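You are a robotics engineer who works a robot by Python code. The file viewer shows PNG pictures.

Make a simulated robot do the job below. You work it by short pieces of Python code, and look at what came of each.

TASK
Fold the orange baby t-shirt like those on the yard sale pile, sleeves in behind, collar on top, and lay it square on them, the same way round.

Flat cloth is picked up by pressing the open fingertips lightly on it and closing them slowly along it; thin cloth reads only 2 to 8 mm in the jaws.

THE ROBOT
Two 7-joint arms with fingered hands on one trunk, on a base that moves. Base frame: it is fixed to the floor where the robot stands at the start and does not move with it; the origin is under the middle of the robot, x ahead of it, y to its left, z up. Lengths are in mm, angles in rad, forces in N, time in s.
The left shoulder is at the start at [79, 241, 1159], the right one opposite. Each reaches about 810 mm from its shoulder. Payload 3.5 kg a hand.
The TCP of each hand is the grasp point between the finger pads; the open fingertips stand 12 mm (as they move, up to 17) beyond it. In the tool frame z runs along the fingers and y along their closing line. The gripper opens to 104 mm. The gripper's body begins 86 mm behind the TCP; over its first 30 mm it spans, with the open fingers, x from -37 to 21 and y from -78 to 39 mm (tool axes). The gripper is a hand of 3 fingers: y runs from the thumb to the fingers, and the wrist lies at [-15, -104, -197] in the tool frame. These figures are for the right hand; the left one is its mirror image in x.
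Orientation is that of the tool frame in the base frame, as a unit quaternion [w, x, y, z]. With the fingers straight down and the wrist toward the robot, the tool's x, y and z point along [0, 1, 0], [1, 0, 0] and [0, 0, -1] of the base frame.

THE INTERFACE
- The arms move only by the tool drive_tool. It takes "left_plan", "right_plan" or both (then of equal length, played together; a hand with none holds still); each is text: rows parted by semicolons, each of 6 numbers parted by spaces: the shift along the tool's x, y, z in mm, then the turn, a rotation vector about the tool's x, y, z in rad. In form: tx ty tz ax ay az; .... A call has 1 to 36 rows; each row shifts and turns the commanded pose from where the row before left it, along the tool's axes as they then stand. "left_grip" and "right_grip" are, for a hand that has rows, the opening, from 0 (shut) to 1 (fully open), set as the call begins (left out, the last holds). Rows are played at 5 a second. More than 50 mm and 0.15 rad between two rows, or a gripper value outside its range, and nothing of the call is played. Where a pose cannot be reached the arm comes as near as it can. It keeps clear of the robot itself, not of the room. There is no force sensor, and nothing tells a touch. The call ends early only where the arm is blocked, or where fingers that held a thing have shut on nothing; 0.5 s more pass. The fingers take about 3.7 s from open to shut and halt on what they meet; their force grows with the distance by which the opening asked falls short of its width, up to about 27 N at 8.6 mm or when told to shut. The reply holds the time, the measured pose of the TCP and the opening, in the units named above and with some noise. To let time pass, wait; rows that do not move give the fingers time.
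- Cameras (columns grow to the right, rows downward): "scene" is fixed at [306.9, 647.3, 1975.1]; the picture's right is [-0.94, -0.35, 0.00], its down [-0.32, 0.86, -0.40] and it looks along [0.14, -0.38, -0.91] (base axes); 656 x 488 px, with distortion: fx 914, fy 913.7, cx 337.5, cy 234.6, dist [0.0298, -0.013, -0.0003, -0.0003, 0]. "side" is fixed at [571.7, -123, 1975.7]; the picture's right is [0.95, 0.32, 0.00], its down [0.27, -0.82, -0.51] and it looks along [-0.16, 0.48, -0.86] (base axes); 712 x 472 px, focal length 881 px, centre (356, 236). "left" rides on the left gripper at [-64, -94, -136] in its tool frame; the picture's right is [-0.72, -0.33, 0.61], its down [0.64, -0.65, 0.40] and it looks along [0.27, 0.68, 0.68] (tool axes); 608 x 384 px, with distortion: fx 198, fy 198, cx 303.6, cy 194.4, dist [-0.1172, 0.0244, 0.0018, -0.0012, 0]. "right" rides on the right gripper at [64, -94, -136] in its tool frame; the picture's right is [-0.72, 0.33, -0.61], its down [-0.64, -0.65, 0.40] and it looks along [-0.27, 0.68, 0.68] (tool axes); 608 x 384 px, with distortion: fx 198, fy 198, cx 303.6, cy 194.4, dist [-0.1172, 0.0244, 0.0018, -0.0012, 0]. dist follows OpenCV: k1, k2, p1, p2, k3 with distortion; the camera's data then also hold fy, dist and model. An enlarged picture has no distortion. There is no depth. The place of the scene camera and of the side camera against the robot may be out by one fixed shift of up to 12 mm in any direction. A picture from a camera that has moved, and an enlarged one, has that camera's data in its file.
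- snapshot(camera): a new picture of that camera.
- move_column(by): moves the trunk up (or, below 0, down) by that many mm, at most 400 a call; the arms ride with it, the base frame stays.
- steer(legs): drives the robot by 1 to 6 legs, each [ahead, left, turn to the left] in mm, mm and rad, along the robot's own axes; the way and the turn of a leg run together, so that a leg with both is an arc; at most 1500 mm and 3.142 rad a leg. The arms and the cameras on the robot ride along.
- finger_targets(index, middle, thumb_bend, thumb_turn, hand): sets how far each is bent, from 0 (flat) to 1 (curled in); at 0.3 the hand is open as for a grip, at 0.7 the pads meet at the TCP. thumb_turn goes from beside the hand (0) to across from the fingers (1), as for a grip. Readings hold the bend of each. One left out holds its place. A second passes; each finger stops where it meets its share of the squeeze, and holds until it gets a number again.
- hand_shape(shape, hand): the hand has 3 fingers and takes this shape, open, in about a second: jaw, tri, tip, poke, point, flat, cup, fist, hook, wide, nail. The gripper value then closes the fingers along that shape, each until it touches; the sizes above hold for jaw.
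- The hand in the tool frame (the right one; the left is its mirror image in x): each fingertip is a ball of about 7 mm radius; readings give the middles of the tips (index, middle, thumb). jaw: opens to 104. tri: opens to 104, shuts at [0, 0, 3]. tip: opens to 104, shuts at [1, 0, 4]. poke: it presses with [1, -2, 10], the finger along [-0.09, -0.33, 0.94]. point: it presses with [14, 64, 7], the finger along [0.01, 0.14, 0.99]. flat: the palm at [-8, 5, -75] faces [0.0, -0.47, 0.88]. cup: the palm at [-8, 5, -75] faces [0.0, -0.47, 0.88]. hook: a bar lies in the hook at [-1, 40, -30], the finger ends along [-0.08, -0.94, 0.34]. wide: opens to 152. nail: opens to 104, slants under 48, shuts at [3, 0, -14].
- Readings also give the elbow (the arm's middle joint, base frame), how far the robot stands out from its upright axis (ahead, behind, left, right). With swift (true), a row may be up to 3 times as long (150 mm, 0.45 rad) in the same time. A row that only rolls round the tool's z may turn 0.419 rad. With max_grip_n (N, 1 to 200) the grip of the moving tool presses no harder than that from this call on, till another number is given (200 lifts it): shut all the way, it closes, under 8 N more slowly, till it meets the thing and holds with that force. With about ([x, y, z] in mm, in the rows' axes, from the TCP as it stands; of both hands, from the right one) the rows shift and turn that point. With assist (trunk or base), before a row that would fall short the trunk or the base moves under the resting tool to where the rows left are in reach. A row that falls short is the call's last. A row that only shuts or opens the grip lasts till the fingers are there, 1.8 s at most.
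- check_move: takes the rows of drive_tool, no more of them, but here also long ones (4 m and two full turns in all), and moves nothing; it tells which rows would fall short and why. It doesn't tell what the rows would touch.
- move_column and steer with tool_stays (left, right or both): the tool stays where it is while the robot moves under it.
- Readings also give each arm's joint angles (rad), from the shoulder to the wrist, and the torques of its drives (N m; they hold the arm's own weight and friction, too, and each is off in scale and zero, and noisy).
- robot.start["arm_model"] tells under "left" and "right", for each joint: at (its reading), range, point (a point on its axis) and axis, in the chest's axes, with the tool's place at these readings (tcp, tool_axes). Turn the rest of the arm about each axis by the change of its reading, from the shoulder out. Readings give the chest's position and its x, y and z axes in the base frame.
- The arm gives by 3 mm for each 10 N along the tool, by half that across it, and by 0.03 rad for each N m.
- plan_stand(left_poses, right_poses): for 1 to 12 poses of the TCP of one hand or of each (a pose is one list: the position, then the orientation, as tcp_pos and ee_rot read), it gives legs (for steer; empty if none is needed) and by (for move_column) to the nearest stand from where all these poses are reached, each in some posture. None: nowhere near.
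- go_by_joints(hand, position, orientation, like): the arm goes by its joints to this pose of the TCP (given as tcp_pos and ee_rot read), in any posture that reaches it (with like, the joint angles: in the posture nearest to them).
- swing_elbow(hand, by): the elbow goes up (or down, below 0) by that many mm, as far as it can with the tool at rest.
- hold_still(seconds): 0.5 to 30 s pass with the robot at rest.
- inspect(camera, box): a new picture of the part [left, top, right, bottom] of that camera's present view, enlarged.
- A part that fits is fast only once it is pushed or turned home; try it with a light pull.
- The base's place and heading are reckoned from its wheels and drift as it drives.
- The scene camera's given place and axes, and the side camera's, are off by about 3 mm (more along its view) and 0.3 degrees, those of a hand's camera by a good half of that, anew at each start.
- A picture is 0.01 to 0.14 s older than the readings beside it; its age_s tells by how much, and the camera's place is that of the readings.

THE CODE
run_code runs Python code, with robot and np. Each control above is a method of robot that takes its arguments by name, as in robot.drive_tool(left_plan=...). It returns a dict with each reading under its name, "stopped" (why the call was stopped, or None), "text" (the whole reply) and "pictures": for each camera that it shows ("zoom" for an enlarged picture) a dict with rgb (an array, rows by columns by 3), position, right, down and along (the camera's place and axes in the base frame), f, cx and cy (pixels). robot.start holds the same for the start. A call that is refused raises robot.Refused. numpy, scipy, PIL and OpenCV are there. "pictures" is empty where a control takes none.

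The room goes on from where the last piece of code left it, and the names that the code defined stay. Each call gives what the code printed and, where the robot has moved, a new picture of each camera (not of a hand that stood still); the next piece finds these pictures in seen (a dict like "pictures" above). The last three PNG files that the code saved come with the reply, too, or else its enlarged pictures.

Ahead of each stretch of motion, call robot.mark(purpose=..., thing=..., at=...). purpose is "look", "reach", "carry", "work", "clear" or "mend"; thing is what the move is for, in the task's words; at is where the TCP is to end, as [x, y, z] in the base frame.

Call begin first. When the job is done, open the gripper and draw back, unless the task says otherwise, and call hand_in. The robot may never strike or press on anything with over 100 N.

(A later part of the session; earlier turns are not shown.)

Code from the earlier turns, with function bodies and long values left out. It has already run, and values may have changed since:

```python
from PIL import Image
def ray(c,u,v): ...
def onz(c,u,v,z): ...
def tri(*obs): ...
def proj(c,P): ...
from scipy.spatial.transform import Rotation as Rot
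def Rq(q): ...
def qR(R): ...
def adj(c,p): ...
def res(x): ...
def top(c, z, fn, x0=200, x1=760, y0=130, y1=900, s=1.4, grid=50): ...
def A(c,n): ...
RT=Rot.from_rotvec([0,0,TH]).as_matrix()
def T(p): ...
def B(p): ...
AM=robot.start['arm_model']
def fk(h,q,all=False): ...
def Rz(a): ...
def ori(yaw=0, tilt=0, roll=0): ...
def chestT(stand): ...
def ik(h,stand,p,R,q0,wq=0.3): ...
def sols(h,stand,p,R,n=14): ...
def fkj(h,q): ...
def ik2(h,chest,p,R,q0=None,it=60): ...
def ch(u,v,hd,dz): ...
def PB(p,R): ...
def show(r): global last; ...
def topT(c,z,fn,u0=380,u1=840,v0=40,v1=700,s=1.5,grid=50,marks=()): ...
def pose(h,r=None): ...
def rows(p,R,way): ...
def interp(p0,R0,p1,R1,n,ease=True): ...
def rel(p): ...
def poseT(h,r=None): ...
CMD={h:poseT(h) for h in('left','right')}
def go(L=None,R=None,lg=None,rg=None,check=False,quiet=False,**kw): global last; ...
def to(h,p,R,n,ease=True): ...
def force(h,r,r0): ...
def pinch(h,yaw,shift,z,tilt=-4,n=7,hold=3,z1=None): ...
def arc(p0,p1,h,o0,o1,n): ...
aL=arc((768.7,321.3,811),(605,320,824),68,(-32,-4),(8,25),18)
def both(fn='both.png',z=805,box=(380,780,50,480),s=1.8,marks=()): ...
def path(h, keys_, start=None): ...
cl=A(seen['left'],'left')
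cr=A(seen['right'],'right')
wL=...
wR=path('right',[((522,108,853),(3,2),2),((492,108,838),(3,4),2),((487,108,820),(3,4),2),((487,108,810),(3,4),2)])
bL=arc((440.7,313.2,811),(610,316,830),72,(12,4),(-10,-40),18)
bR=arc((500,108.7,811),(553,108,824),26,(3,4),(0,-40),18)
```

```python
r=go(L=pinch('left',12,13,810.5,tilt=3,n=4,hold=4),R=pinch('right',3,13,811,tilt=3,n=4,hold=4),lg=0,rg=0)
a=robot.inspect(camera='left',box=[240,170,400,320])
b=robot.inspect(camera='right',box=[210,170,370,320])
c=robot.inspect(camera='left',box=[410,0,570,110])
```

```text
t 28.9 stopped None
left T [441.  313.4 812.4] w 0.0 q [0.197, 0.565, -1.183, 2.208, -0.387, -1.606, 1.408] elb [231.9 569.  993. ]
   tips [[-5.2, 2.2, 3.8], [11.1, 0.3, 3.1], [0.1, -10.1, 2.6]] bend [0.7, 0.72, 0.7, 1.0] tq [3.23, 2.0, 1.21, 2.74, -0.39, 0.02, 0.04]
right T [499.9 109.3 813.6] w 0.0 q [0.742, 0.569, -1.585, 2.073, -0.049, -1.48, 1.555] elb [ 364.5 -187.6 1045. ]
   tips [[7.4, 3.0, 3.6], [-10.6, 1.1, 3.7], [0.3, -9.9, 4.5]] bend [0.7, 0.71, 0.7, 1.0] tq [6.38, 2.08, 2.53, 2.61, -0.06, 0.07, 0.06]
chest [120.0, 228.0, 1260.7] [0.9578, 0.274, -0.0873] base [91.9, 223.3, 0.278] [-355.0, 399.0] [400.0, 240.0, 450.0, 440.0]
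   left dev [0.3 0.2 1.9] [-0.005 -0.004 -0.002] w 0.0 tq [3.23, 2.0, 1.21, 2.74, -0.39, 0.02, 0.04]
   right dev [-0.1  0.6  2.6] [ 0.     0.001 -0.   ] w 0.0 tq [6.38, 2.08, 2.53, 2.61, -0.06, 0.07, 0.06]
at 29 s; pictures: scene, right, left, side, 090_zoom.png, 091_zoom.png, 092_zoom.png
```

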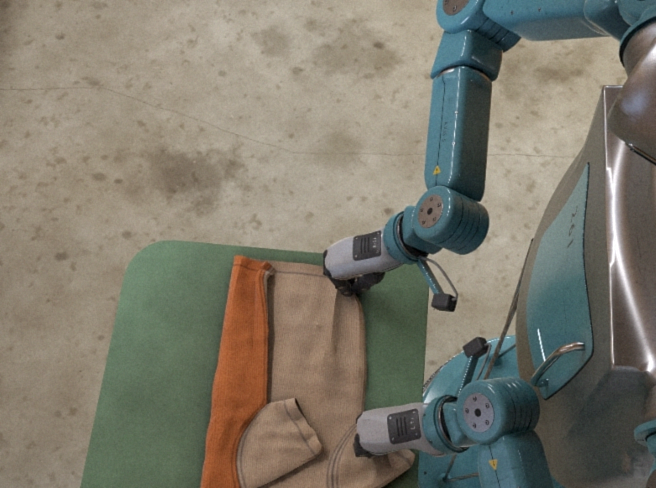

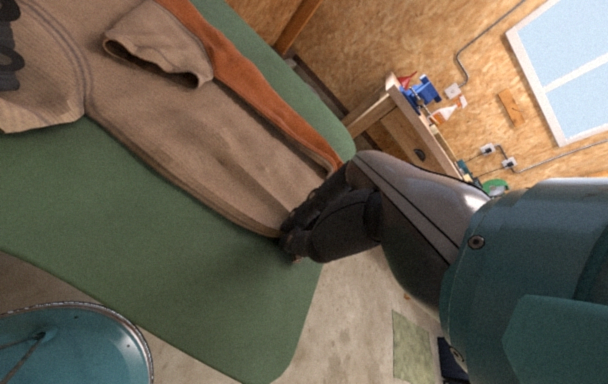

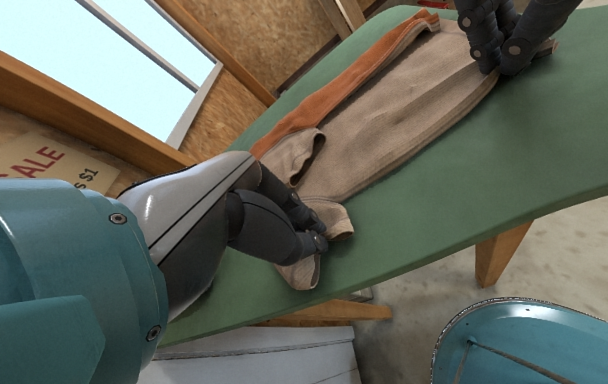

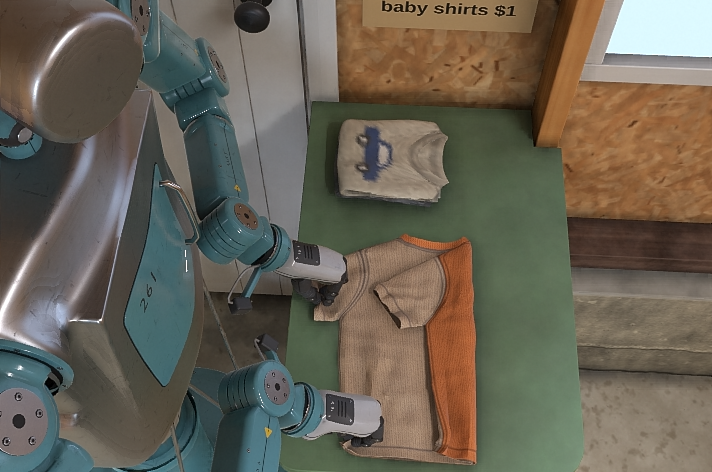

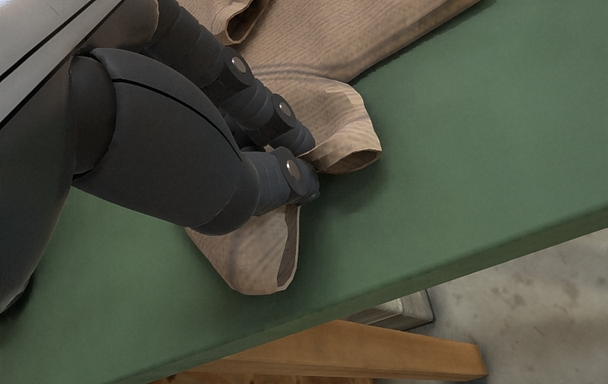

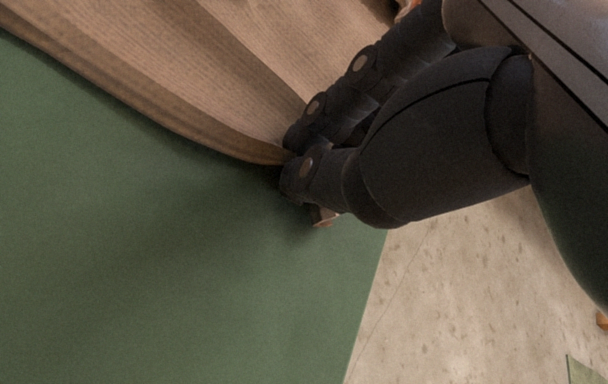

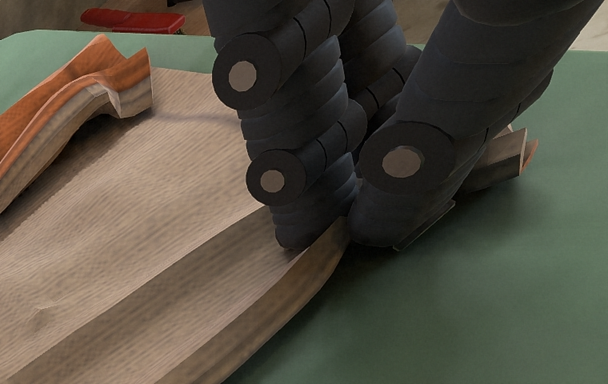

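```python
both('pre.png')
bL=arc((440.7,313.2,811),(593,314,831),64,(12,3),(-10,-25),18)
bR=arc((500,108.7,811),(543,108,824),22,(3,3),(0,-25),18)
robot.mark(purpose='work',thing='orange t-shirt, fold near side and sleeve in',at=B((593,314,831)).round().tolist())
r=go(L=bL,R=bR)
both()
```

```text
t 33.1 stopped None
left T [593.5 314.6 831.4] w 0.0 q [0.717, 0.368, -0.885, 1.566, 0.579, -1.543, 0.621] elb [ 376.9  519.1 1036. ]
   tips [[-5.2, 2.2, 3.8], [11.1, -1.2, 3.2], [0.1, -10.1, 2.6]] bend [0.7, 0.72, 0.7, 1.0] tq [13.03, 0.79, 3.02, 3.4, -0.19, 0.27, 0.06]
right T [543.  108.2 824.9] w 0.0 q [0.923, 0.466, -1.349, 1.733, 0.716, -1.464, 1.225] elb [ 413.6 -159.5 1074. ]
   tips [[7.4, 3.0, 3.6], [-11.3, -1.3, 3.7], [-0.3, -8.3, 4.1]] bend [0.7, 0.72, 0.7, 1.0] tq [11.15, 1.21, 4.53, 3.36, -0.17, 0.07, 0.05]
chest [120.5, 228.1, 1260.8] [0.9577, 0.274, -0.0876] base [91.9, 223.3, 0.278] [-355.0, 399.0] [530.0, 240.0, 400.0, 420.0]
   left dev [0.5 0.6 0.4] [-0.002 -0.003 -0.   ] w 0.0 tq [13.03, 0.79, 3.02, 3.4, -0.19, 0.27, 0.06]
   right dev [0.  0.2 0.9] [0.002 0.001 0.004] w 0.0 tq [11.15, 1.21, 4.53, 3.36, -0.17, 0.07, 0.05]
at 33 s; pictures: scene, right, left, side, pre.png, both.png
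```

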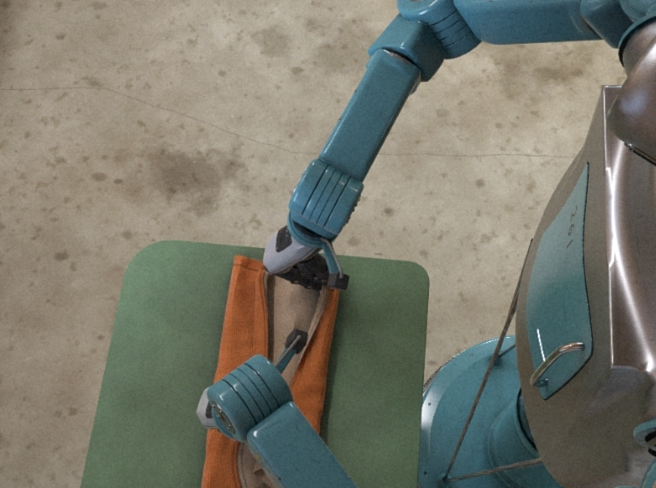

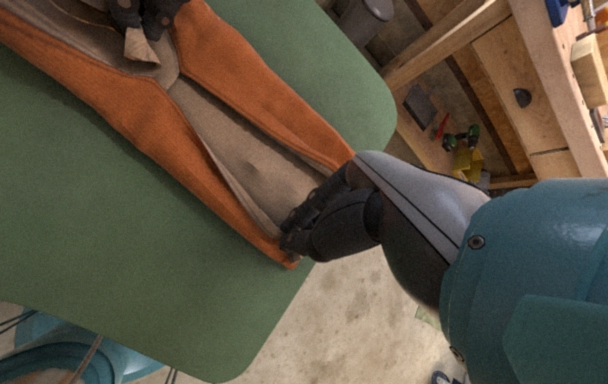

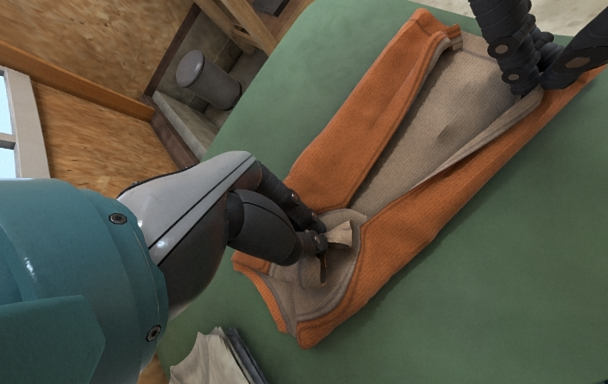

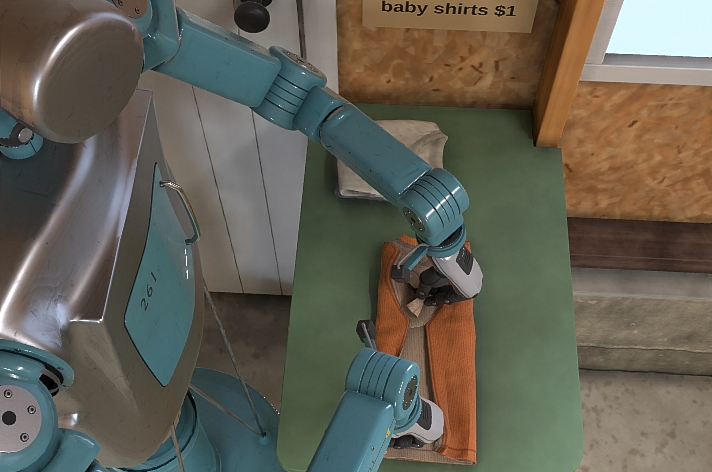

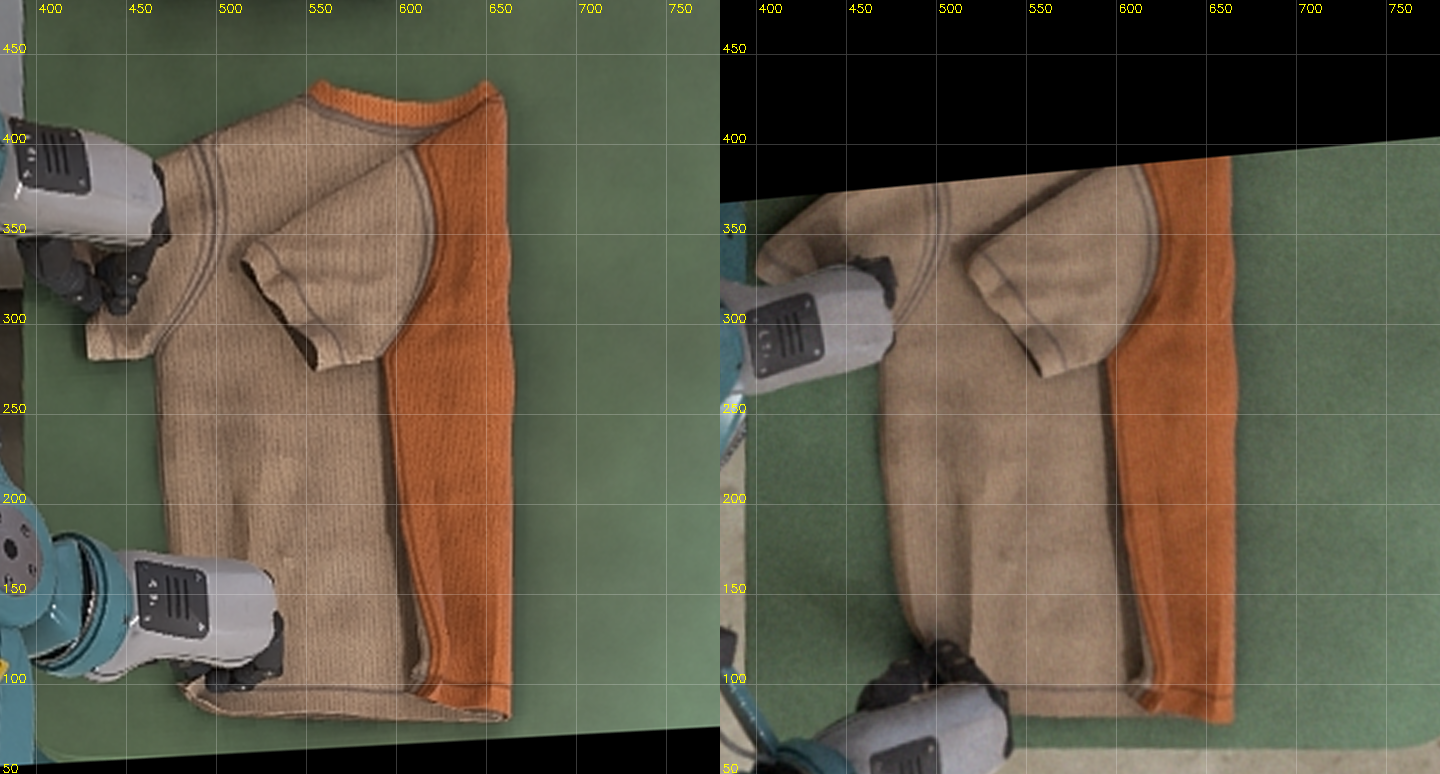

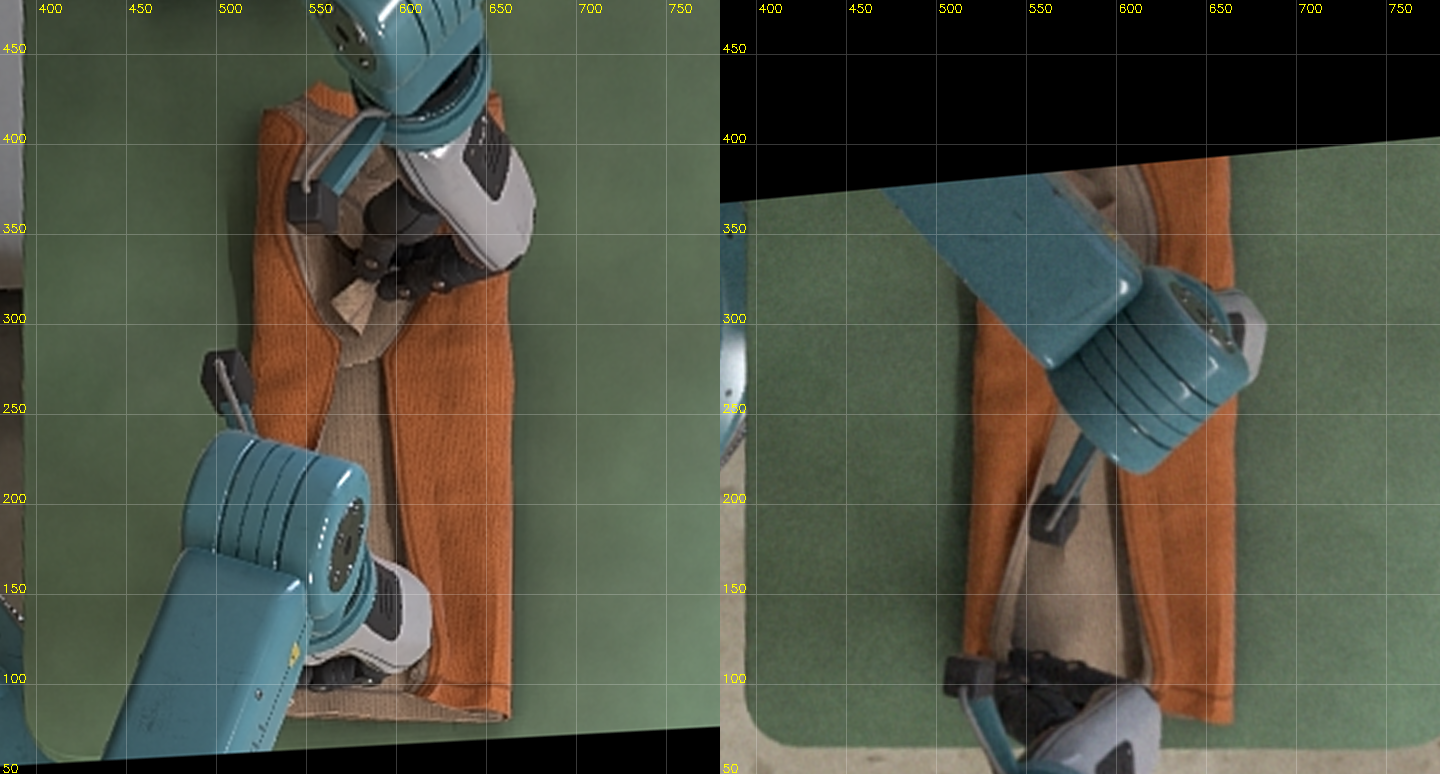

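```python
a=robot.inspect(camera='left',box=[220,160,420,360])
b=robot.inspect(camera='right',box=[20,0,260,130])
c=robot.inspect(camera='left',box=[420,20,608,160])
```

```text
at 33 s; pictures: 100_zoom.png, 101_zoom.png, 102_zoom.png
```

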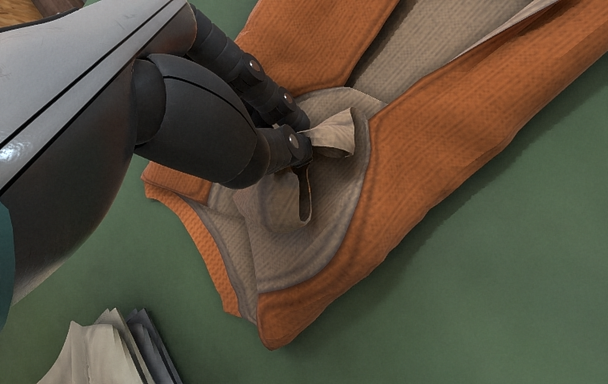

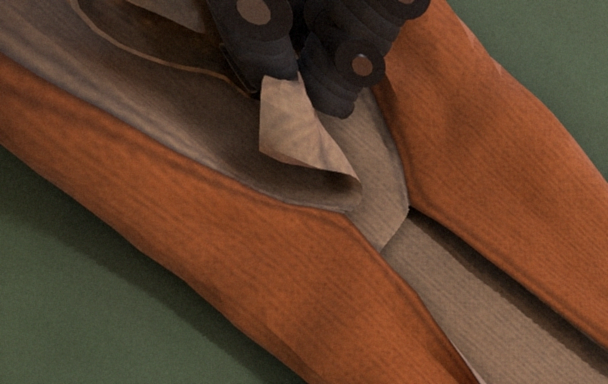

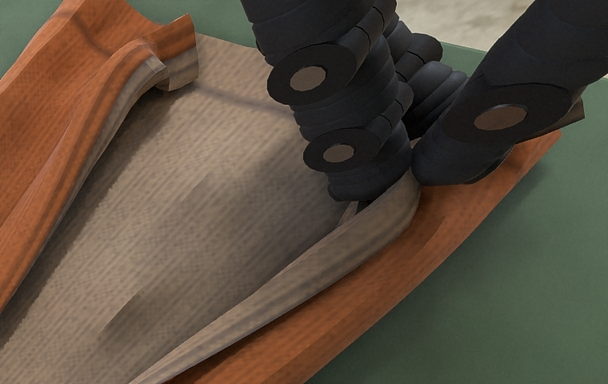

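```python
wL=path('left',[((602,314,832),(-10,-8),3),((635,312,834),(-10,8),5)])
wR=path('right',[((552,108,824),(0,-8),3),((576,108,825),(0,8),5)])
robot.mark(purpose='clear',thing='orange t-shirt, near flap',at=B((657,312,834)).round().tolist())
r=go(L=wL,R=wR,lg=0.22,rg=0.22)
a=robot.inspect(camera='left',box=[220,160,420,360])
c=robot.inspect(camera='left',box=[420,20,608,160])
both()
```

```text
t 35.5 stopped None
left T [635.6 312.6 833.5] w 24.5 q [0.504, 0.501, -0.904, 1.789, 0.089, -1.073, 0.829] elb [ 319.5  555.5 1015. ]
   tips [[-6.0, 17.7, 4.0], [10.6, 18.5, 3.8], [0.0, -18.5, 2.9]] bend [0.61, 0.61, 0.6, 1.0] tq [10.99, 0.52, 3.21, 3.88, -0.4, 0.44, 0.05]
right T [575.9 108.6 825.4] w 24.1 q [0.812, 0.525, -1.511, 1.913, -0.028, -1.389, 1.532] elb [ 384.1 -176.3 1055. ]
   tips [[5.7, 19.7, 5.1], [-10.9, 18.9, 3.8], [0.3, -20.0, 2.8]] bend [0.62, 0.61, 0.61, 1.0] tq [9.59, 1.38, 4.36, 3.44, -0.5, 0.01, 0.1]
chest [120.3, 228.1, 1261.6] [0.9578, 0.274, -0.0872] base [91.9, 223.3, 0.278] [-355.0, 399.0] [550.0, 240.0, 440.0, 420.0]
   left dev [ 0.6  0.6 -0.5] [-0.004  0.006  0.   ] w 24.5 tq [10.99, 0.52, 3.21, 3.88, -0.4, 0.44, 0.05]
   right dev [-0.1  0.6  0.4] [0.001 0.002 0.002] w 24.1 tq [9.59, 1.38, 4.36, 3.44, -0.5, 0.01, 0.1]
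at 36 s; pictures: scene, right, left, side, both.png
```

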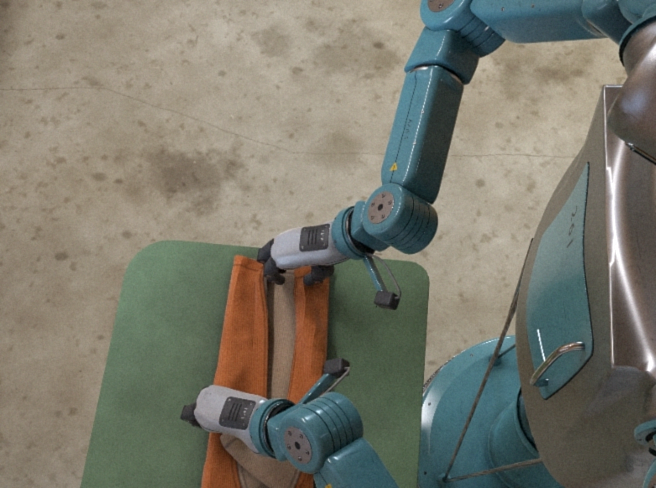

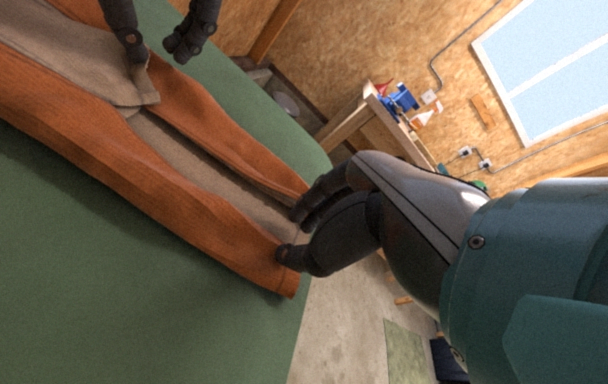

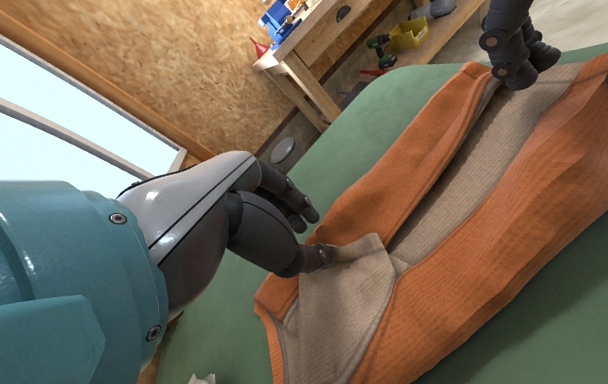

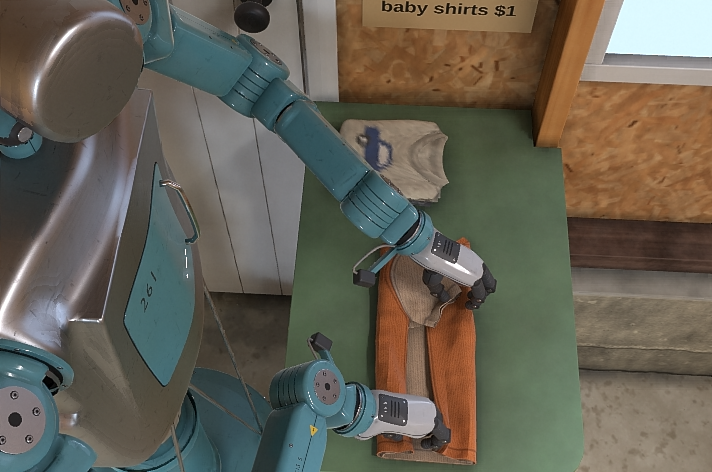

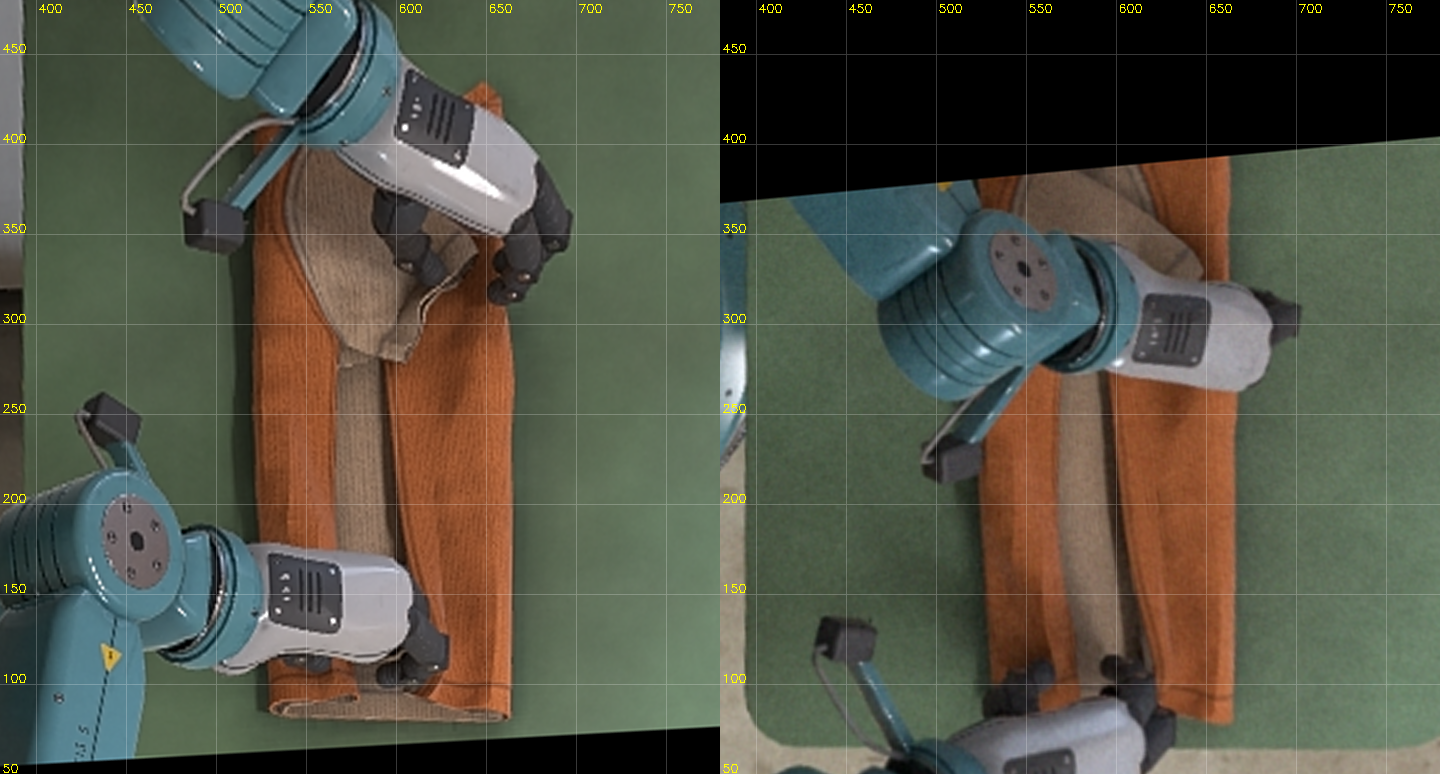

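```python
def chestNow(r=None):
    r=r or last;return RT.T@np.array(r['chest position']),RT.T@np.array(r['chest axes']).T
chN=chestNow()
for h,p,o in [('left',(441,313,812),(12,3)),('left',(593,314,831),(-10,-25)),('left',(687,321,886),(-12,10)),('left',(635,312,834),(-10,8))]:
    q,e,P,m=ik2(h,chN,p,ori(*o));print('cal',p,P[3].round(),q.round(2))
for h,p,o in [('left',(645,415,812),(-80,0)),('left',(645,415,812),(-70,0)),('right',(540,405,812),(80,0)),('left',(645,260,930),(-80,-5)),('left',(645,105,835),(-80,-10)),('left',(645,60,835),(-75,0)),('right',(540,105,835),(80,20))]:
    q,e,P,m=ik2(h,chN,p,ori(*o));print(h,p,round(e,1),round(m,2),P[3].round(),q.round(2))
wL=path('left',[((640,318,860),(-17,5),2),((645,400,868),(-66,0),7),((645,415,850),(-80,0),2)])
wR=path('right',[((574,115,858),(7,5),2),((543,380,872),(66,0),7),((540,405,850),(80,0),2)])
cL=arc((645,405,812),(645,105,835),105,(-80,0),(-78,-12),20)
cR=arc((540,397,812),(540,112,835),105,(80,0),(80,15),20)
go(L=wL+cL+path('left',[((645,60,835),(-75,0),2)],cL[-1]),R=wR+cR+path('right',[((540,60,835),(80,0),2)],cR[-1]),check=True)
```

```text
cal (441, 313, 812) [210. 558. 986.] [ 0.11  0.52 -1.08  2.2  -0.43 -1.57  1.32]
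cal (593, 314, 831) [ 412.  549. 1088.] [ 0.97  0.49 -1.27  1.56  0.82 -1.36  0.83]
cal (687, 321, 886) [ 375.  577. 1068.] [ 0.8   0.59 -1.08  1.74  0.28 -1.03  0.9 ]
cal (635, 312, 834) [ 345.  575. 1042.] [ 0.65  0.58 -1.12  1.79  0.11 -1.06  1.02]
left (645, 415, 812) 0.0 0.9 [ 380.  588. 1082.] [ 0.84  0.62 -0.93  1.12  1.58 -1.1  -1.27]
left (645, 415, 812) 0.0 1.04 [ 367.  602. 1082.] [ 0.8   0.68 -0.96  1.24  1.53 -0.97 -1.05]
right (540, 405, 812) 0.0 0.14 [ 418.   56. 1080.] [ 0.96 -0.26 -1.45  0.89  1.03 -0.75 -0.29]
left (645, 260, 930) 0.0 0.83 [ 441.  540. 1126.] [ 1.13  0.45 -1.15  1.43  1.38 -1.18 -0.6 ]
left (645, 105, 835) 0.0 0.25 [ 449.  361. 1113.] [ 1.11 -0.15 -1.28  0.73  1.23 -1.   -0.67]
left (645, 60, 835) 0.0 0.24 [ 441.  357. 1102.] [ 1.06 -0.16 -1.28  0.75  1.26 -0.82 -0.61]
right (540, 105, 835) 0.0 0.82 [ 323. -239. 1056.] [ 0.56  0.75 -1.    1.69  1.67 -0.67 -1.1 ]
every row is in reach
left fingertips at the last pose, as now bent (base frame): [[611.0, 210.0, 831.0], [626.0, 217.0, 831.0], [597.0, 245.0, 832.0]]
right fingertips at the last pose, as now bent (base frame): [[498.0, 219.0, 831.0], [514.0, 220.0, 831.0], [507.0, 180.0, 832.0]]
at 36 s; pictures: scene, side
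```

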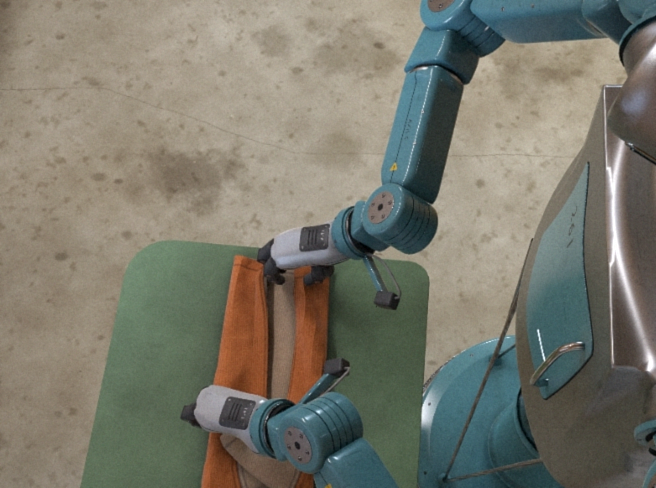

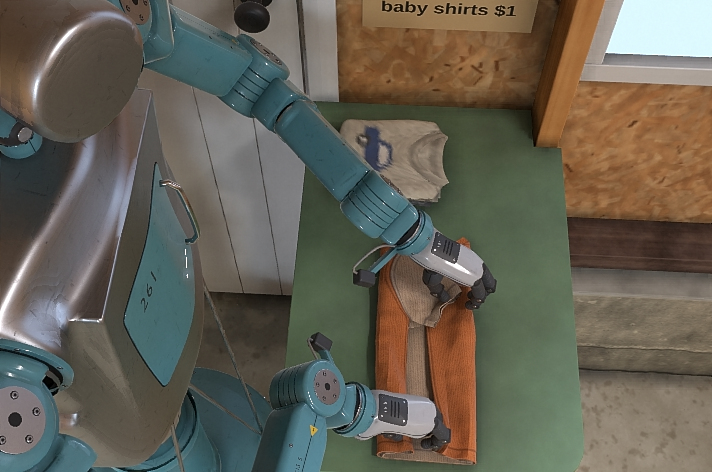

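```python
k=robot.inspect(camera='side',box=[130,0,370,130])['pictures']['zoom']
k2=robot.inspect(camera='side',box=[215,0,295,50])['pictures']['zoom']
```

```text
at 36 s; pictures: 111_zoom.png, 112_zoom.png
```

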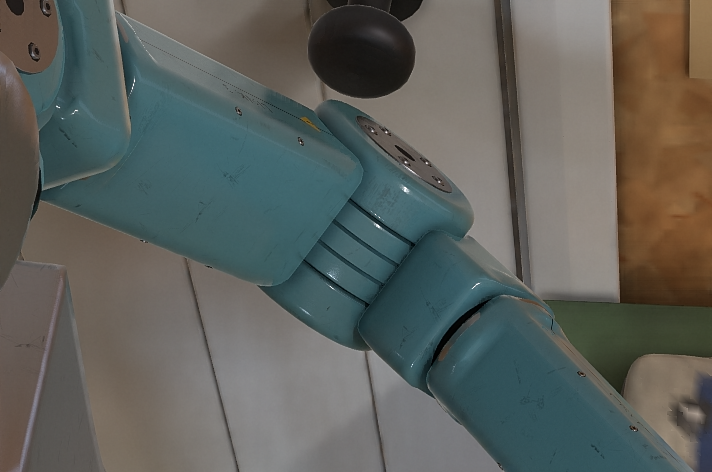

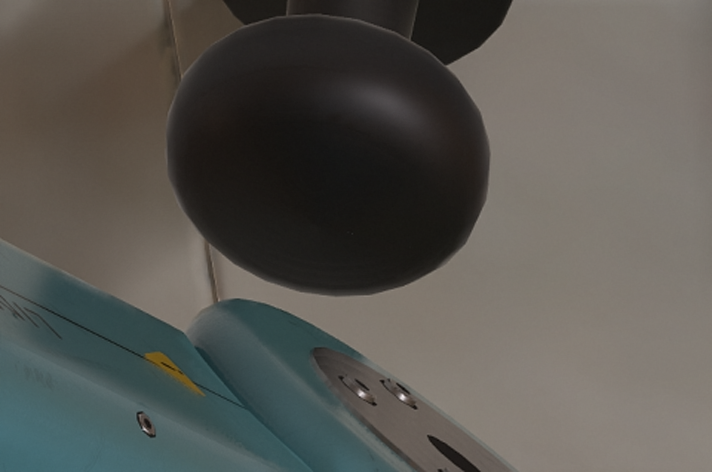

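```python
def onv(c,u,v,vv):
    o,d=ray(c,u,v);oT,dT=RT.T@o,RT.T@d;return (oT+dT*(vv-oT[1])/dT[1]).round(1)
kk=A(k2,'side')
for vv in(695,705,715):
    p=onv(kk,367,-35,vv);print('rose',p,'knob',T(onz(kk,328,155,p[2])))
print(np.linalg.norm(B((314,665,1020))-kk['position'])*322/kk['f'])
```

```text
rose [ 320.3  695.  1036.7] knob [ 318.8  651.7 1036.7]
rose [ 318.2  705.  1026.9] knob [ 316.6  661.3 1026.9]
rose [ 316.1  715.  1017.1] knob [ 314.5  670.8 1017.1]
55.617243051213585
at 36 s; pictures: none, as the robot has not moved
```

```python
KN=np.array([316,662,1027.])
def sim(h,q,way,chest,g=0.0,W=np.ones(7),sub=2):
    c,Rc=chest;rg=np.array(AM[h]['range']);q=np.array(q,float);out=[]
    for p,R in way:
        pl=Rc.T@(np.array(p)-c);Rl=Rc.T@R
        for k in range(6):
            a,b,P,J=fkj(h,q);e=np.r_[pl-a,200*Rot.from_matrix(Rl@b.T).as_rotvec()]
            Wi=np.diag(1/W);Ji=Wi@J.T@np.linalg.inv(J@Wi@J.T+1*np.eye(6))
            mid=rg.mean(1);half=(rg[:,1]-rg[:,0])/2
            gr=-(q-mid)/half**2
            dq=Ji@e*(.5 if k==0 else 1)+((np.eye(7)-Ji@J)@gr*g if k==0 else 0)
            q=np.clip(q+dq,rg[:,0],rg[:,1])
        a,b,P,J=fkj(h,q);out.append((q.copy(),P@Rc.T+c,np.linalg.norm(pl-a)))
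    return out
sweep1=path('left',[((602,314,832),(-10,-8),3),((635,312,834),(-10,8),5)],bL[-1])
data=[([1.059,0.202,-1.093,0.693,1.063,-0.749,-0.206],aL[:9],[0.778,0.585,-1.058,1.747,0.262,-1.033,0.887]),
([0.778,0.585,-1.058,1.747,0.262,-1.033,0.887],aL[9:],[0.374,0.483,-1.1,1.836,-0.593,-1.236,1.428]),
([0.197,0.565,-1.183,2.208,-0.387,-1.606,1.408],bL,[0.717,0.368,-0.885,1.566,0.579,-1.543,0.621]),
([0.717,0.368,-0.885,1.566,0.579,-1.543,0.621],sweep1,[0.504,0.501,-0.904,1.789,0.089,-1.073,0.829])]
for g in(0,.02,.05,.1,.3):
    print(g,[np.round(sim('left',a,w,chN,g)[-1][0]-b,2)[[0,2]].tolist() for a,w,b in data])
for yw,u,v in((-80,645,415),(-95,645,415),(-105,645,415)):
    w=path('left',[((640,318,860),(-17,5),2),((u,400,868),(yw+14,0),8),((u,v,850),(yw,0),2),((u,v,812),(yw,0),2)])
    o=sim('left',last['left_joint angles'],w,chN,0.0)
    print(yw,[int(np.linalg.norm(P[3]-KN)) for q,P,e in o],o[-1][1][3].round(),o[-1][0].round(2))
```

```text
0 [[-0.03, 0.04], [0.0, -0.0], [0.01, -0.01], [-0.01, 0.0]]
0.02 [[-0.03, 0.05], [-0.01, 0.01], [0.01, -0.01], [-0.0, 0.0]]
0.05 [[-0.04, 0.06], [-0.02, 0.02], [0.01, -0.02], [-0.0, -0.0]]
0.1 [[-0.05, 0.08], [-0.04, 0.05], [0.02, -0.03], [0.0, -0.01]]
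0.3 [[-0.09, 0.13], [-0.1, 0.13], [0.04, -0.06], [0.02, -0.03]]
-80 [98, 92, 80, 74, 75, 80, 86, 93, 99, 105, 109, 116, 115, 116] [ 384.  593. 1091.] [ 0.88  0.64 -1.04  1.12  1.66 -1.05 -1.28]
-95 [98, 92, 79, 75, 80, 88, 97, 104, 113, 123, 132, 144, 146, 150] [ 409.  568. 1098.] [ 0.97  0.55 -1.07  0.92  1.73 -1.24 -1.58]
-105 [98, 92, 79, 76, 84, 94, 103, 113, 125, 140, 152, 167, 171, 177] [ 426.  546. 1105.] [ 1.03  0.47 -1.11  0.76  1.74 -1.35 -1.78]
at 36 s; pictures: none, as the robot has not moved
```

```python
def swivel(h,q,chest,dz):
    c,Rc=chest;q=np.array(q,float);p0,R0,P,J=fkj(h,q);z0=(Rc@P[3]+c)[2]
    for it in range(400):
        a,b,P,J=fkj(h,q);z=(Rc@P[3]+c)[2]
        if abs(z-z0-dz)<1: break
        n=np.linalg.svd(J)[2][-1];z1=(Rc@fkj(h,q+n*.01)[2][3]+c)[2]
        q=q+n*.01*np.sign((z1-z)*(z0+dz-z))
        a,b,P,J=fkj(h,q);q=q+np.linalg.pinv(J)@np.r_[p0-a,200*Rot.from_matrix(R0@b.T).as_rotvec()]
    return q,(Rc@fkj(h,q)[2][3]+c)
def seg(p,a,b):
    t=np.clip((p-a)@(b-a)/((b-a)@(b-a)),0,1);return np.linalg.norm(p-a-t*(b-a))
def clear(P):
    return min(np.linalg.norm(P[3]-KN)-62-26,seg(KN,P[1],P[3])-48-26,seg(KN,P[4],P[5])-48-26,700-P[3][1]-62,700-P[5][1]-55)
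def marg(h,q):
    rg=np.array(AM[h]['range']);m=np.minimum(q-rg[:,0],rg[:,1]-q);return m.min()
for dz in(-20,-35,-50,100,140):
    q,el=swivel('left',last['left_joint angles'],chN,dz)
    for yw in(-85,-95):
        w=path('left',[((640,318,860),(-17,5),2),((645,400,868),(yw+14,0),8),((645,415,850),(yw,0),2),((645,415,812),(yw,0),2)])
        w+=arc((645,405,812),(645,105,835),105,(yw,0),(-78,-12),20)
        o=sim('left',q,w,chN)
        print(dz,el.round(),yw,'clear',round(min(clear(P) for _,P,e in o)),'err',round(max(e for _,P,e in o),1),'marg',round(min(marg('left',q_) for q_,P,e in o),2),o[13][1][3].round(),o[-1][0].round(2))
```

```text
-20 [298. 533. 995.] -85 clear -17 err 0.0 marg 0.22 [ 386.  577. 1079.] [ 1.08 -0.18 -1.18  0.7   1.09 -1.06 -0.63]
-20 [298. 533. 995.] -95 clear -16 err 0.0 marg 0.22 [ 404.  561. 1086.] [ 1.08 -0.18 -1.19  0.7   1.11 -1.06 -0.63]
-35 [281. 508. 981.] -85 clear -13 err 0.0 marg 0.2 [ 381.  567. 1067.] [ 1.04 -0.2  -1.06  0.7   0.98 -1.1  -0.66]
-35 [281. 508. 981.] -95 clear -11 err 0.0 marg 0.2 [ 400.  553. 1076.] [ 1.04 -0.2  -1.07  0.7   0.99 -1.1  -0.66]
-50 [259. 464. 966.] -85 clear 9 err 0.0 marg 0.16 [ 376.  550. 1051.] [ 0.98 -0.24 -0.88  0.7   0.82 -1.16 -0.71]
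-50 [259. 464. 966.] -95 clear 12 err 0.0 marg 0.16 [ 396.  540. 1063.] [ 0.98 -0.24 -0.89  0.7   0.82 -1.15 -0.71]
100 [ 404.  590. 1114.] -85 clear 1 err 0.0 marg 0.24 [ 412.  596. 1134.] [ 1.3  -0.16 -1.77  0.7   1.69 -0.83 -0.58]
100 [ 404.  590. 1114.] -95 clear 13 err 0.0 marg 0.2 [ 436.  575. 1152.] [ 1.41 -0.2  -2.08  0.7   2.05 -0.71 -0.63]
140 [ 434.  581. 1155.] -85 clear 29 err 70.1 marg 0.0 [ 463.  559. 1213.] [ 1.54 -0.33 -2.57  0.7  -0.37  0.58  2.26]
140 [ 434.  581. 1155.] -95 clear 30 err 64.3 marg 0.0 [ 467.  544. 1201.] [ 1.54 -0.33 -2.57  0.7  -0.37  0.58  2.26]
at 36 s; pictures: none, as the robot has not moved
```

```python
res_=[]
for u1 in(650,675,700):
  for v1 in(300,320):
    for z1 in(865,890):
      for t1 in(0,-12,-24):
        for yw in(-92,-100):
          w=path('left',[((636+(u1-636)*.6,312,z1-8),(-15,t1*.7+2),3),((u1,v1,z1),(-60,t1),6),((650,390,865),(yw,t1/3),5),((645,415,850),(yw,0),2),((645,415,812),(yw,0),1)])
          o=sim('left',last['left_joint angles'],w,chN)
          res_.append((round(min(clear(P) for _,P,e in o[1:])),round(max(e for _,P,e in o),1),round(min(marg('left',q_) for q_,P,e in o),2),u1,v1,z1,t1,yw))
for a in sorted(res_,reverse=True)[:8]: print(a)
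print([a for a in res_ if a[3]==650 and a[5]==865])
print('now',clear(fkj('left',np.array(last['left_joint angles']))[2]@chN[1].T+chN[0]))
```

```text
(59, np.float64(0.0), np.float64(0.55), 700, 320, 890, -24, -100)
(59, np.float64(0.0), np.float64(0.55), 700, 320, 865, -24, -100)
(59, np.float64(0.0), np.float64(0.55), 700, 300, 890, -24, -100)
(59, np.float64(0.0), np.float64(0.54), 700, 300, 865, -24, -100)
(52, np.float64(0.0), np.float64(0.56), 675, 320, 890, -24, -100)
(52, np.float64(0.0), np.float64(0.56), 675, 320, 865, -24, -100)
(52, np.float64(0.0), np.float64(0.56), 675, 300, 865, -24, -100)
(52, np.float64(0.0), np.float64(0.55), 675, 300, 890, -24, -100)
[(15, np.float64(0.0), np.float64(0.72), 650, 300, 865, 0, -92), (15, np.float64(0.0), np.float64(0.65), 650, 300, 865, 0, -100), (31, np.float64(0.0), np.float64(0.68), 650, 300, 865, -12, -92), (31, np.float64(0.0), np.float64(0.6), 650, 300, 865, -12, -100), (41, np.float64(0.0), np.float64(0.6), 650, 300, 865, -24, -92), (46, np.float64(0.0), np.float64(0.57), 650, 300, 865, -24, -100), (11, np.float64(0.0), np.float64(0.72), 650, 320, 865, 0, -92), (11, np.float64(0.0), np.float64(0.65), 650, 320, 865, 0, -100), (31, np.float64(0.0), np.float64(0.68), 650, 320, 865, -12, -92), (31, np.float64(0.0), np.float64(0.6), 650, 320, 865, -12, -100), (41, np.float64(0.0), np.float64(0.6), 650, 320, 865, -24, -92), (46, np.float64(0.0), np.float64(0.57), 650, 320, 865, -24, -100)]
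now 19.05011692575762
at 36 s; pictures: none, as the robot has not moved
```

```python
wL=path('left',[((652,312,856),(-15,-12),3),((675,320,866),(-60,-22),7),((652,395,865),(-95,-7),6),((645,415,846),(-95,0),2)])
wR=path('right',[((575,115,860),(8,4),3),((556,255,875),(50,0),7),((542,385,866),(82,0),6),((540,403,846),(85,0),2)])
o=sim('left',last['left_joint angles'],wL,chN);print([round(clear(P)) for _,P,e in o],o[9][1][3].round())
o=sim('right',last['right_joint angles'],wR,chN);print([round(marg('right',q_),2) for q_,P,e in o],max(e for _,P,e in o))
a={'left_plan':rows(*CMD['left'],wL),'right_plan':rows(*CMD['right'],wR)}
t=robot.check_move(**a)['text'];print(t)
if t.startswith('every row'):
    robot.mark(purpose='reach',thing='orange t-shirt, both shoulders',at=B((645,415,812)).round().tolist())
    r=go(L=wL,R=wR)
    both()
```

```text
[27, 43, 66, 71, 78, 86, 96, 106, 118, 131, 114, 100, 88, 78, 70, 65, 56, 49] [ 441.  497. 1099.]
[np.float64(0.57), np.float64(0.54), np.float64(0.51), np.float64(0.53), np.float64(0.55), np.float64(0.58), np.float64(0.61), np.float64(0.66), np.float64(0.71), np.float64(0.7), np.float64(0.64), np.float64(0.57), np.float64(0.5), np.float64(0.43), np.float64(0.35), np.float64(0.27), np.float64(0.22), np.float64(0.17)] 3.683874580478835e-13
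every row is in reach
left fingertips at the last pose, as now bent (base frame): [[510.0, 552.0, 842.0], [527.0, 554.0, 842.0], [510.0, 589.0, 843.0]]
right fingertips at the last pose, as now bent (base frame): [[406.0, 548.0, 842.0], [423.0, 551.0, 842.0], [419.0, 511.0, 843.0]]
t 39.6 stopped None
left T [645.4 416.  846.3] w 24.5 q [0.881, 0.543, -0.789, 1.052, 1.513, -1.396, -1.477] elb [ 396.9  569.6 1086. ]
   tips [[-6.0, 17.7, 4.0], [10.6, 18.5, 3.8], [0.0, -18.5, 2.9]] bend [0.61, 0.61, 0.6, 1.0] tq [16.02, 2.87, 3.04, 2.86, 0.53, 0.06, 0.11]
right T [540.4 403.5 846.1] w 24.1 q [1.147, -0.23, -1.639, 0.983, 1.29, -0.721, -0.281] elb [ 447.4   47.9 1118. ]
   tips [[5.7, 19.7, 5.1], [-10.9, 18.9, 3.8], [0.3, -20.0, 2.8]] bend [0.62, 0.61, 0.61, 1.0] tq [12.57, -3.1, 4.12, 2.53, 0.17, 0.61, 0.13]
chest [120.4, 227.9, 1261.5] [0.9578, 0.274, -0.0872] base [91.9, 223.3, 0.278] [-355.0, 399.0] [570.0, 240.0, 450.0, 300.0]
   left dev [0.4 1.  0.3] [ 0.002 -0.     0.003] w 24.5 tq [16.02, 2.87, 3.04, 2.86, 0.53, 0.06, 0.11]
   right dev [0.4 0.5 0.1] [-0.004 -0.001 -0.001] w 24.1 tq [12.57, -3.1, 4.12, 2.53, 0.17, 0.61, 0.13]
at 40 s; pictures: scene, right, left, side, both.png
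```

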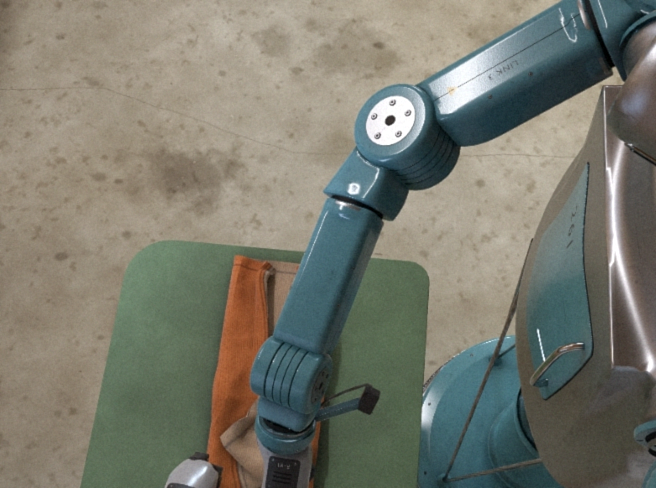

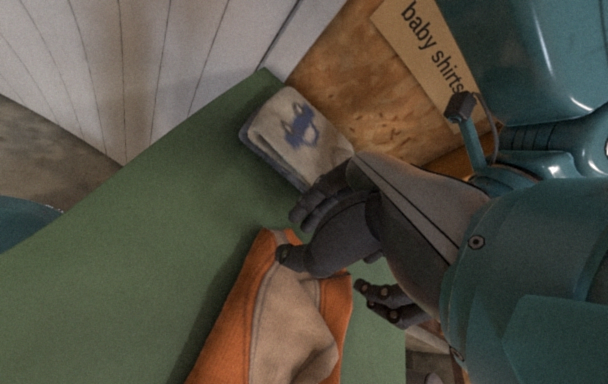

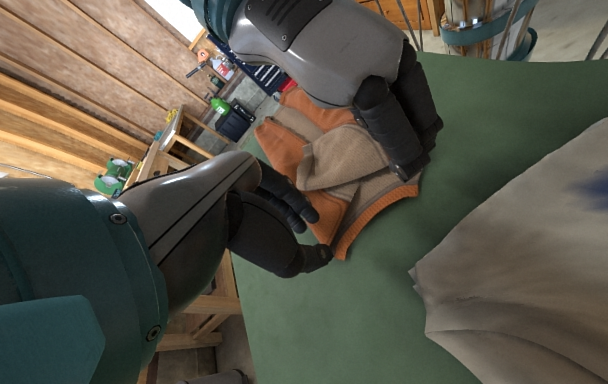

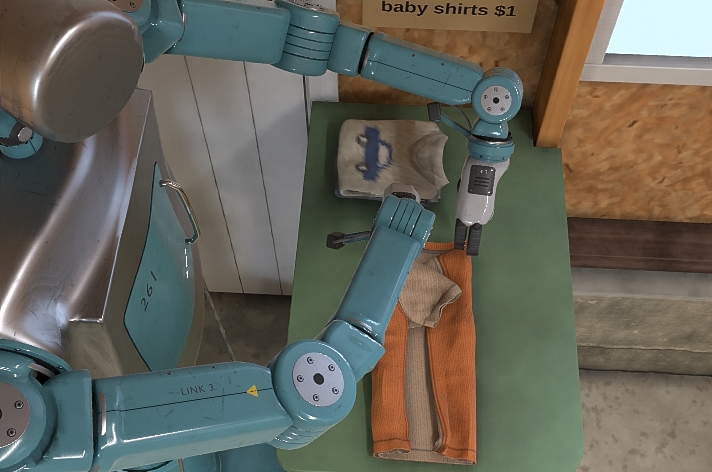

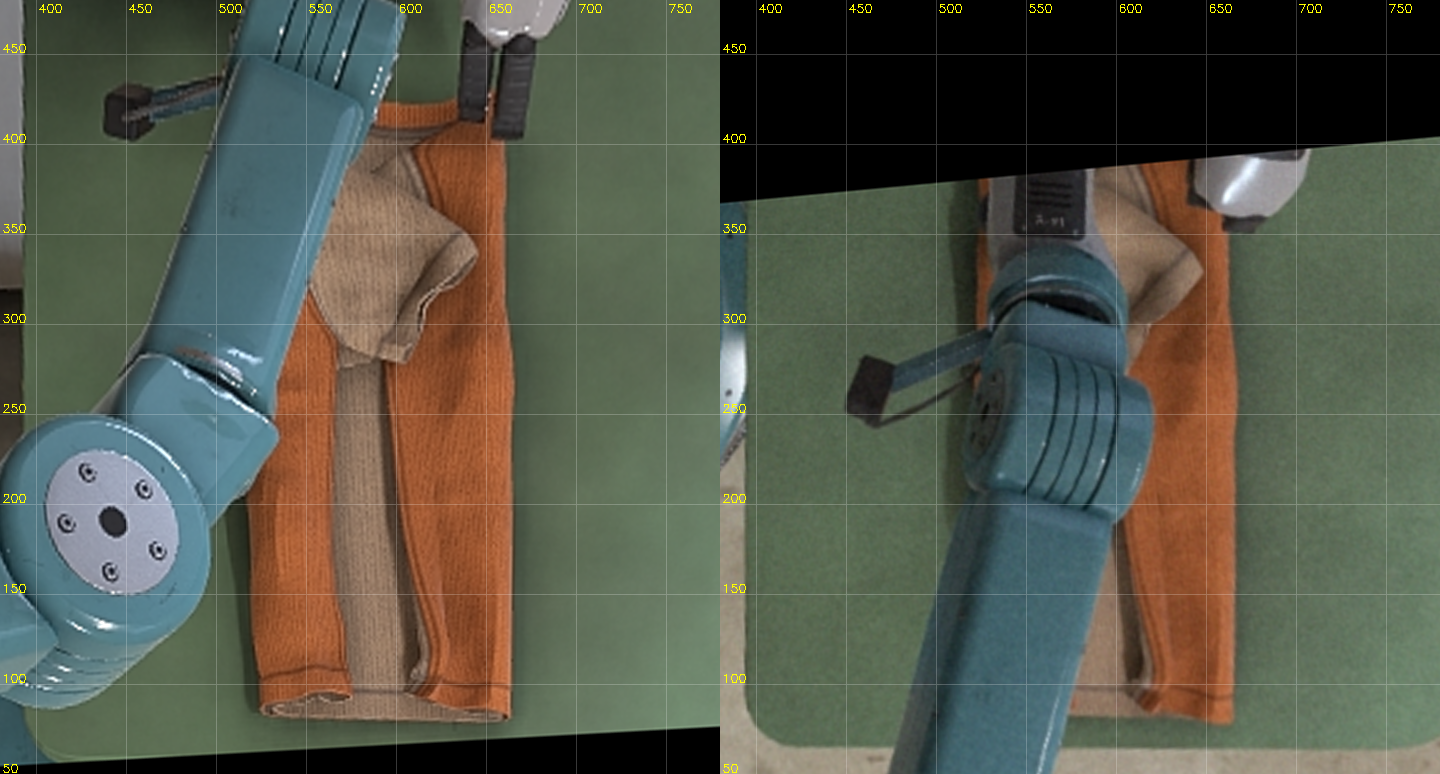

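```python
cl=A(seen['left'],'left');cr=A(seen['right'],'right')
mk=[(540,381),(531,425),(548,425),(647,438),(637,394),(654,393)]
Image.fromarray(np.hstack([topT(c,808,None,490,700,330,470,3.4,20,marks=mk) for c in(cl,cr)])).save('h.png')
a=robot.inspect(camera='left',box=[280,130,450,280])
b=robot.inspect(camera='right',box=[210,190,380,330])
```

```text
at 40 s; pictures: h.png
```

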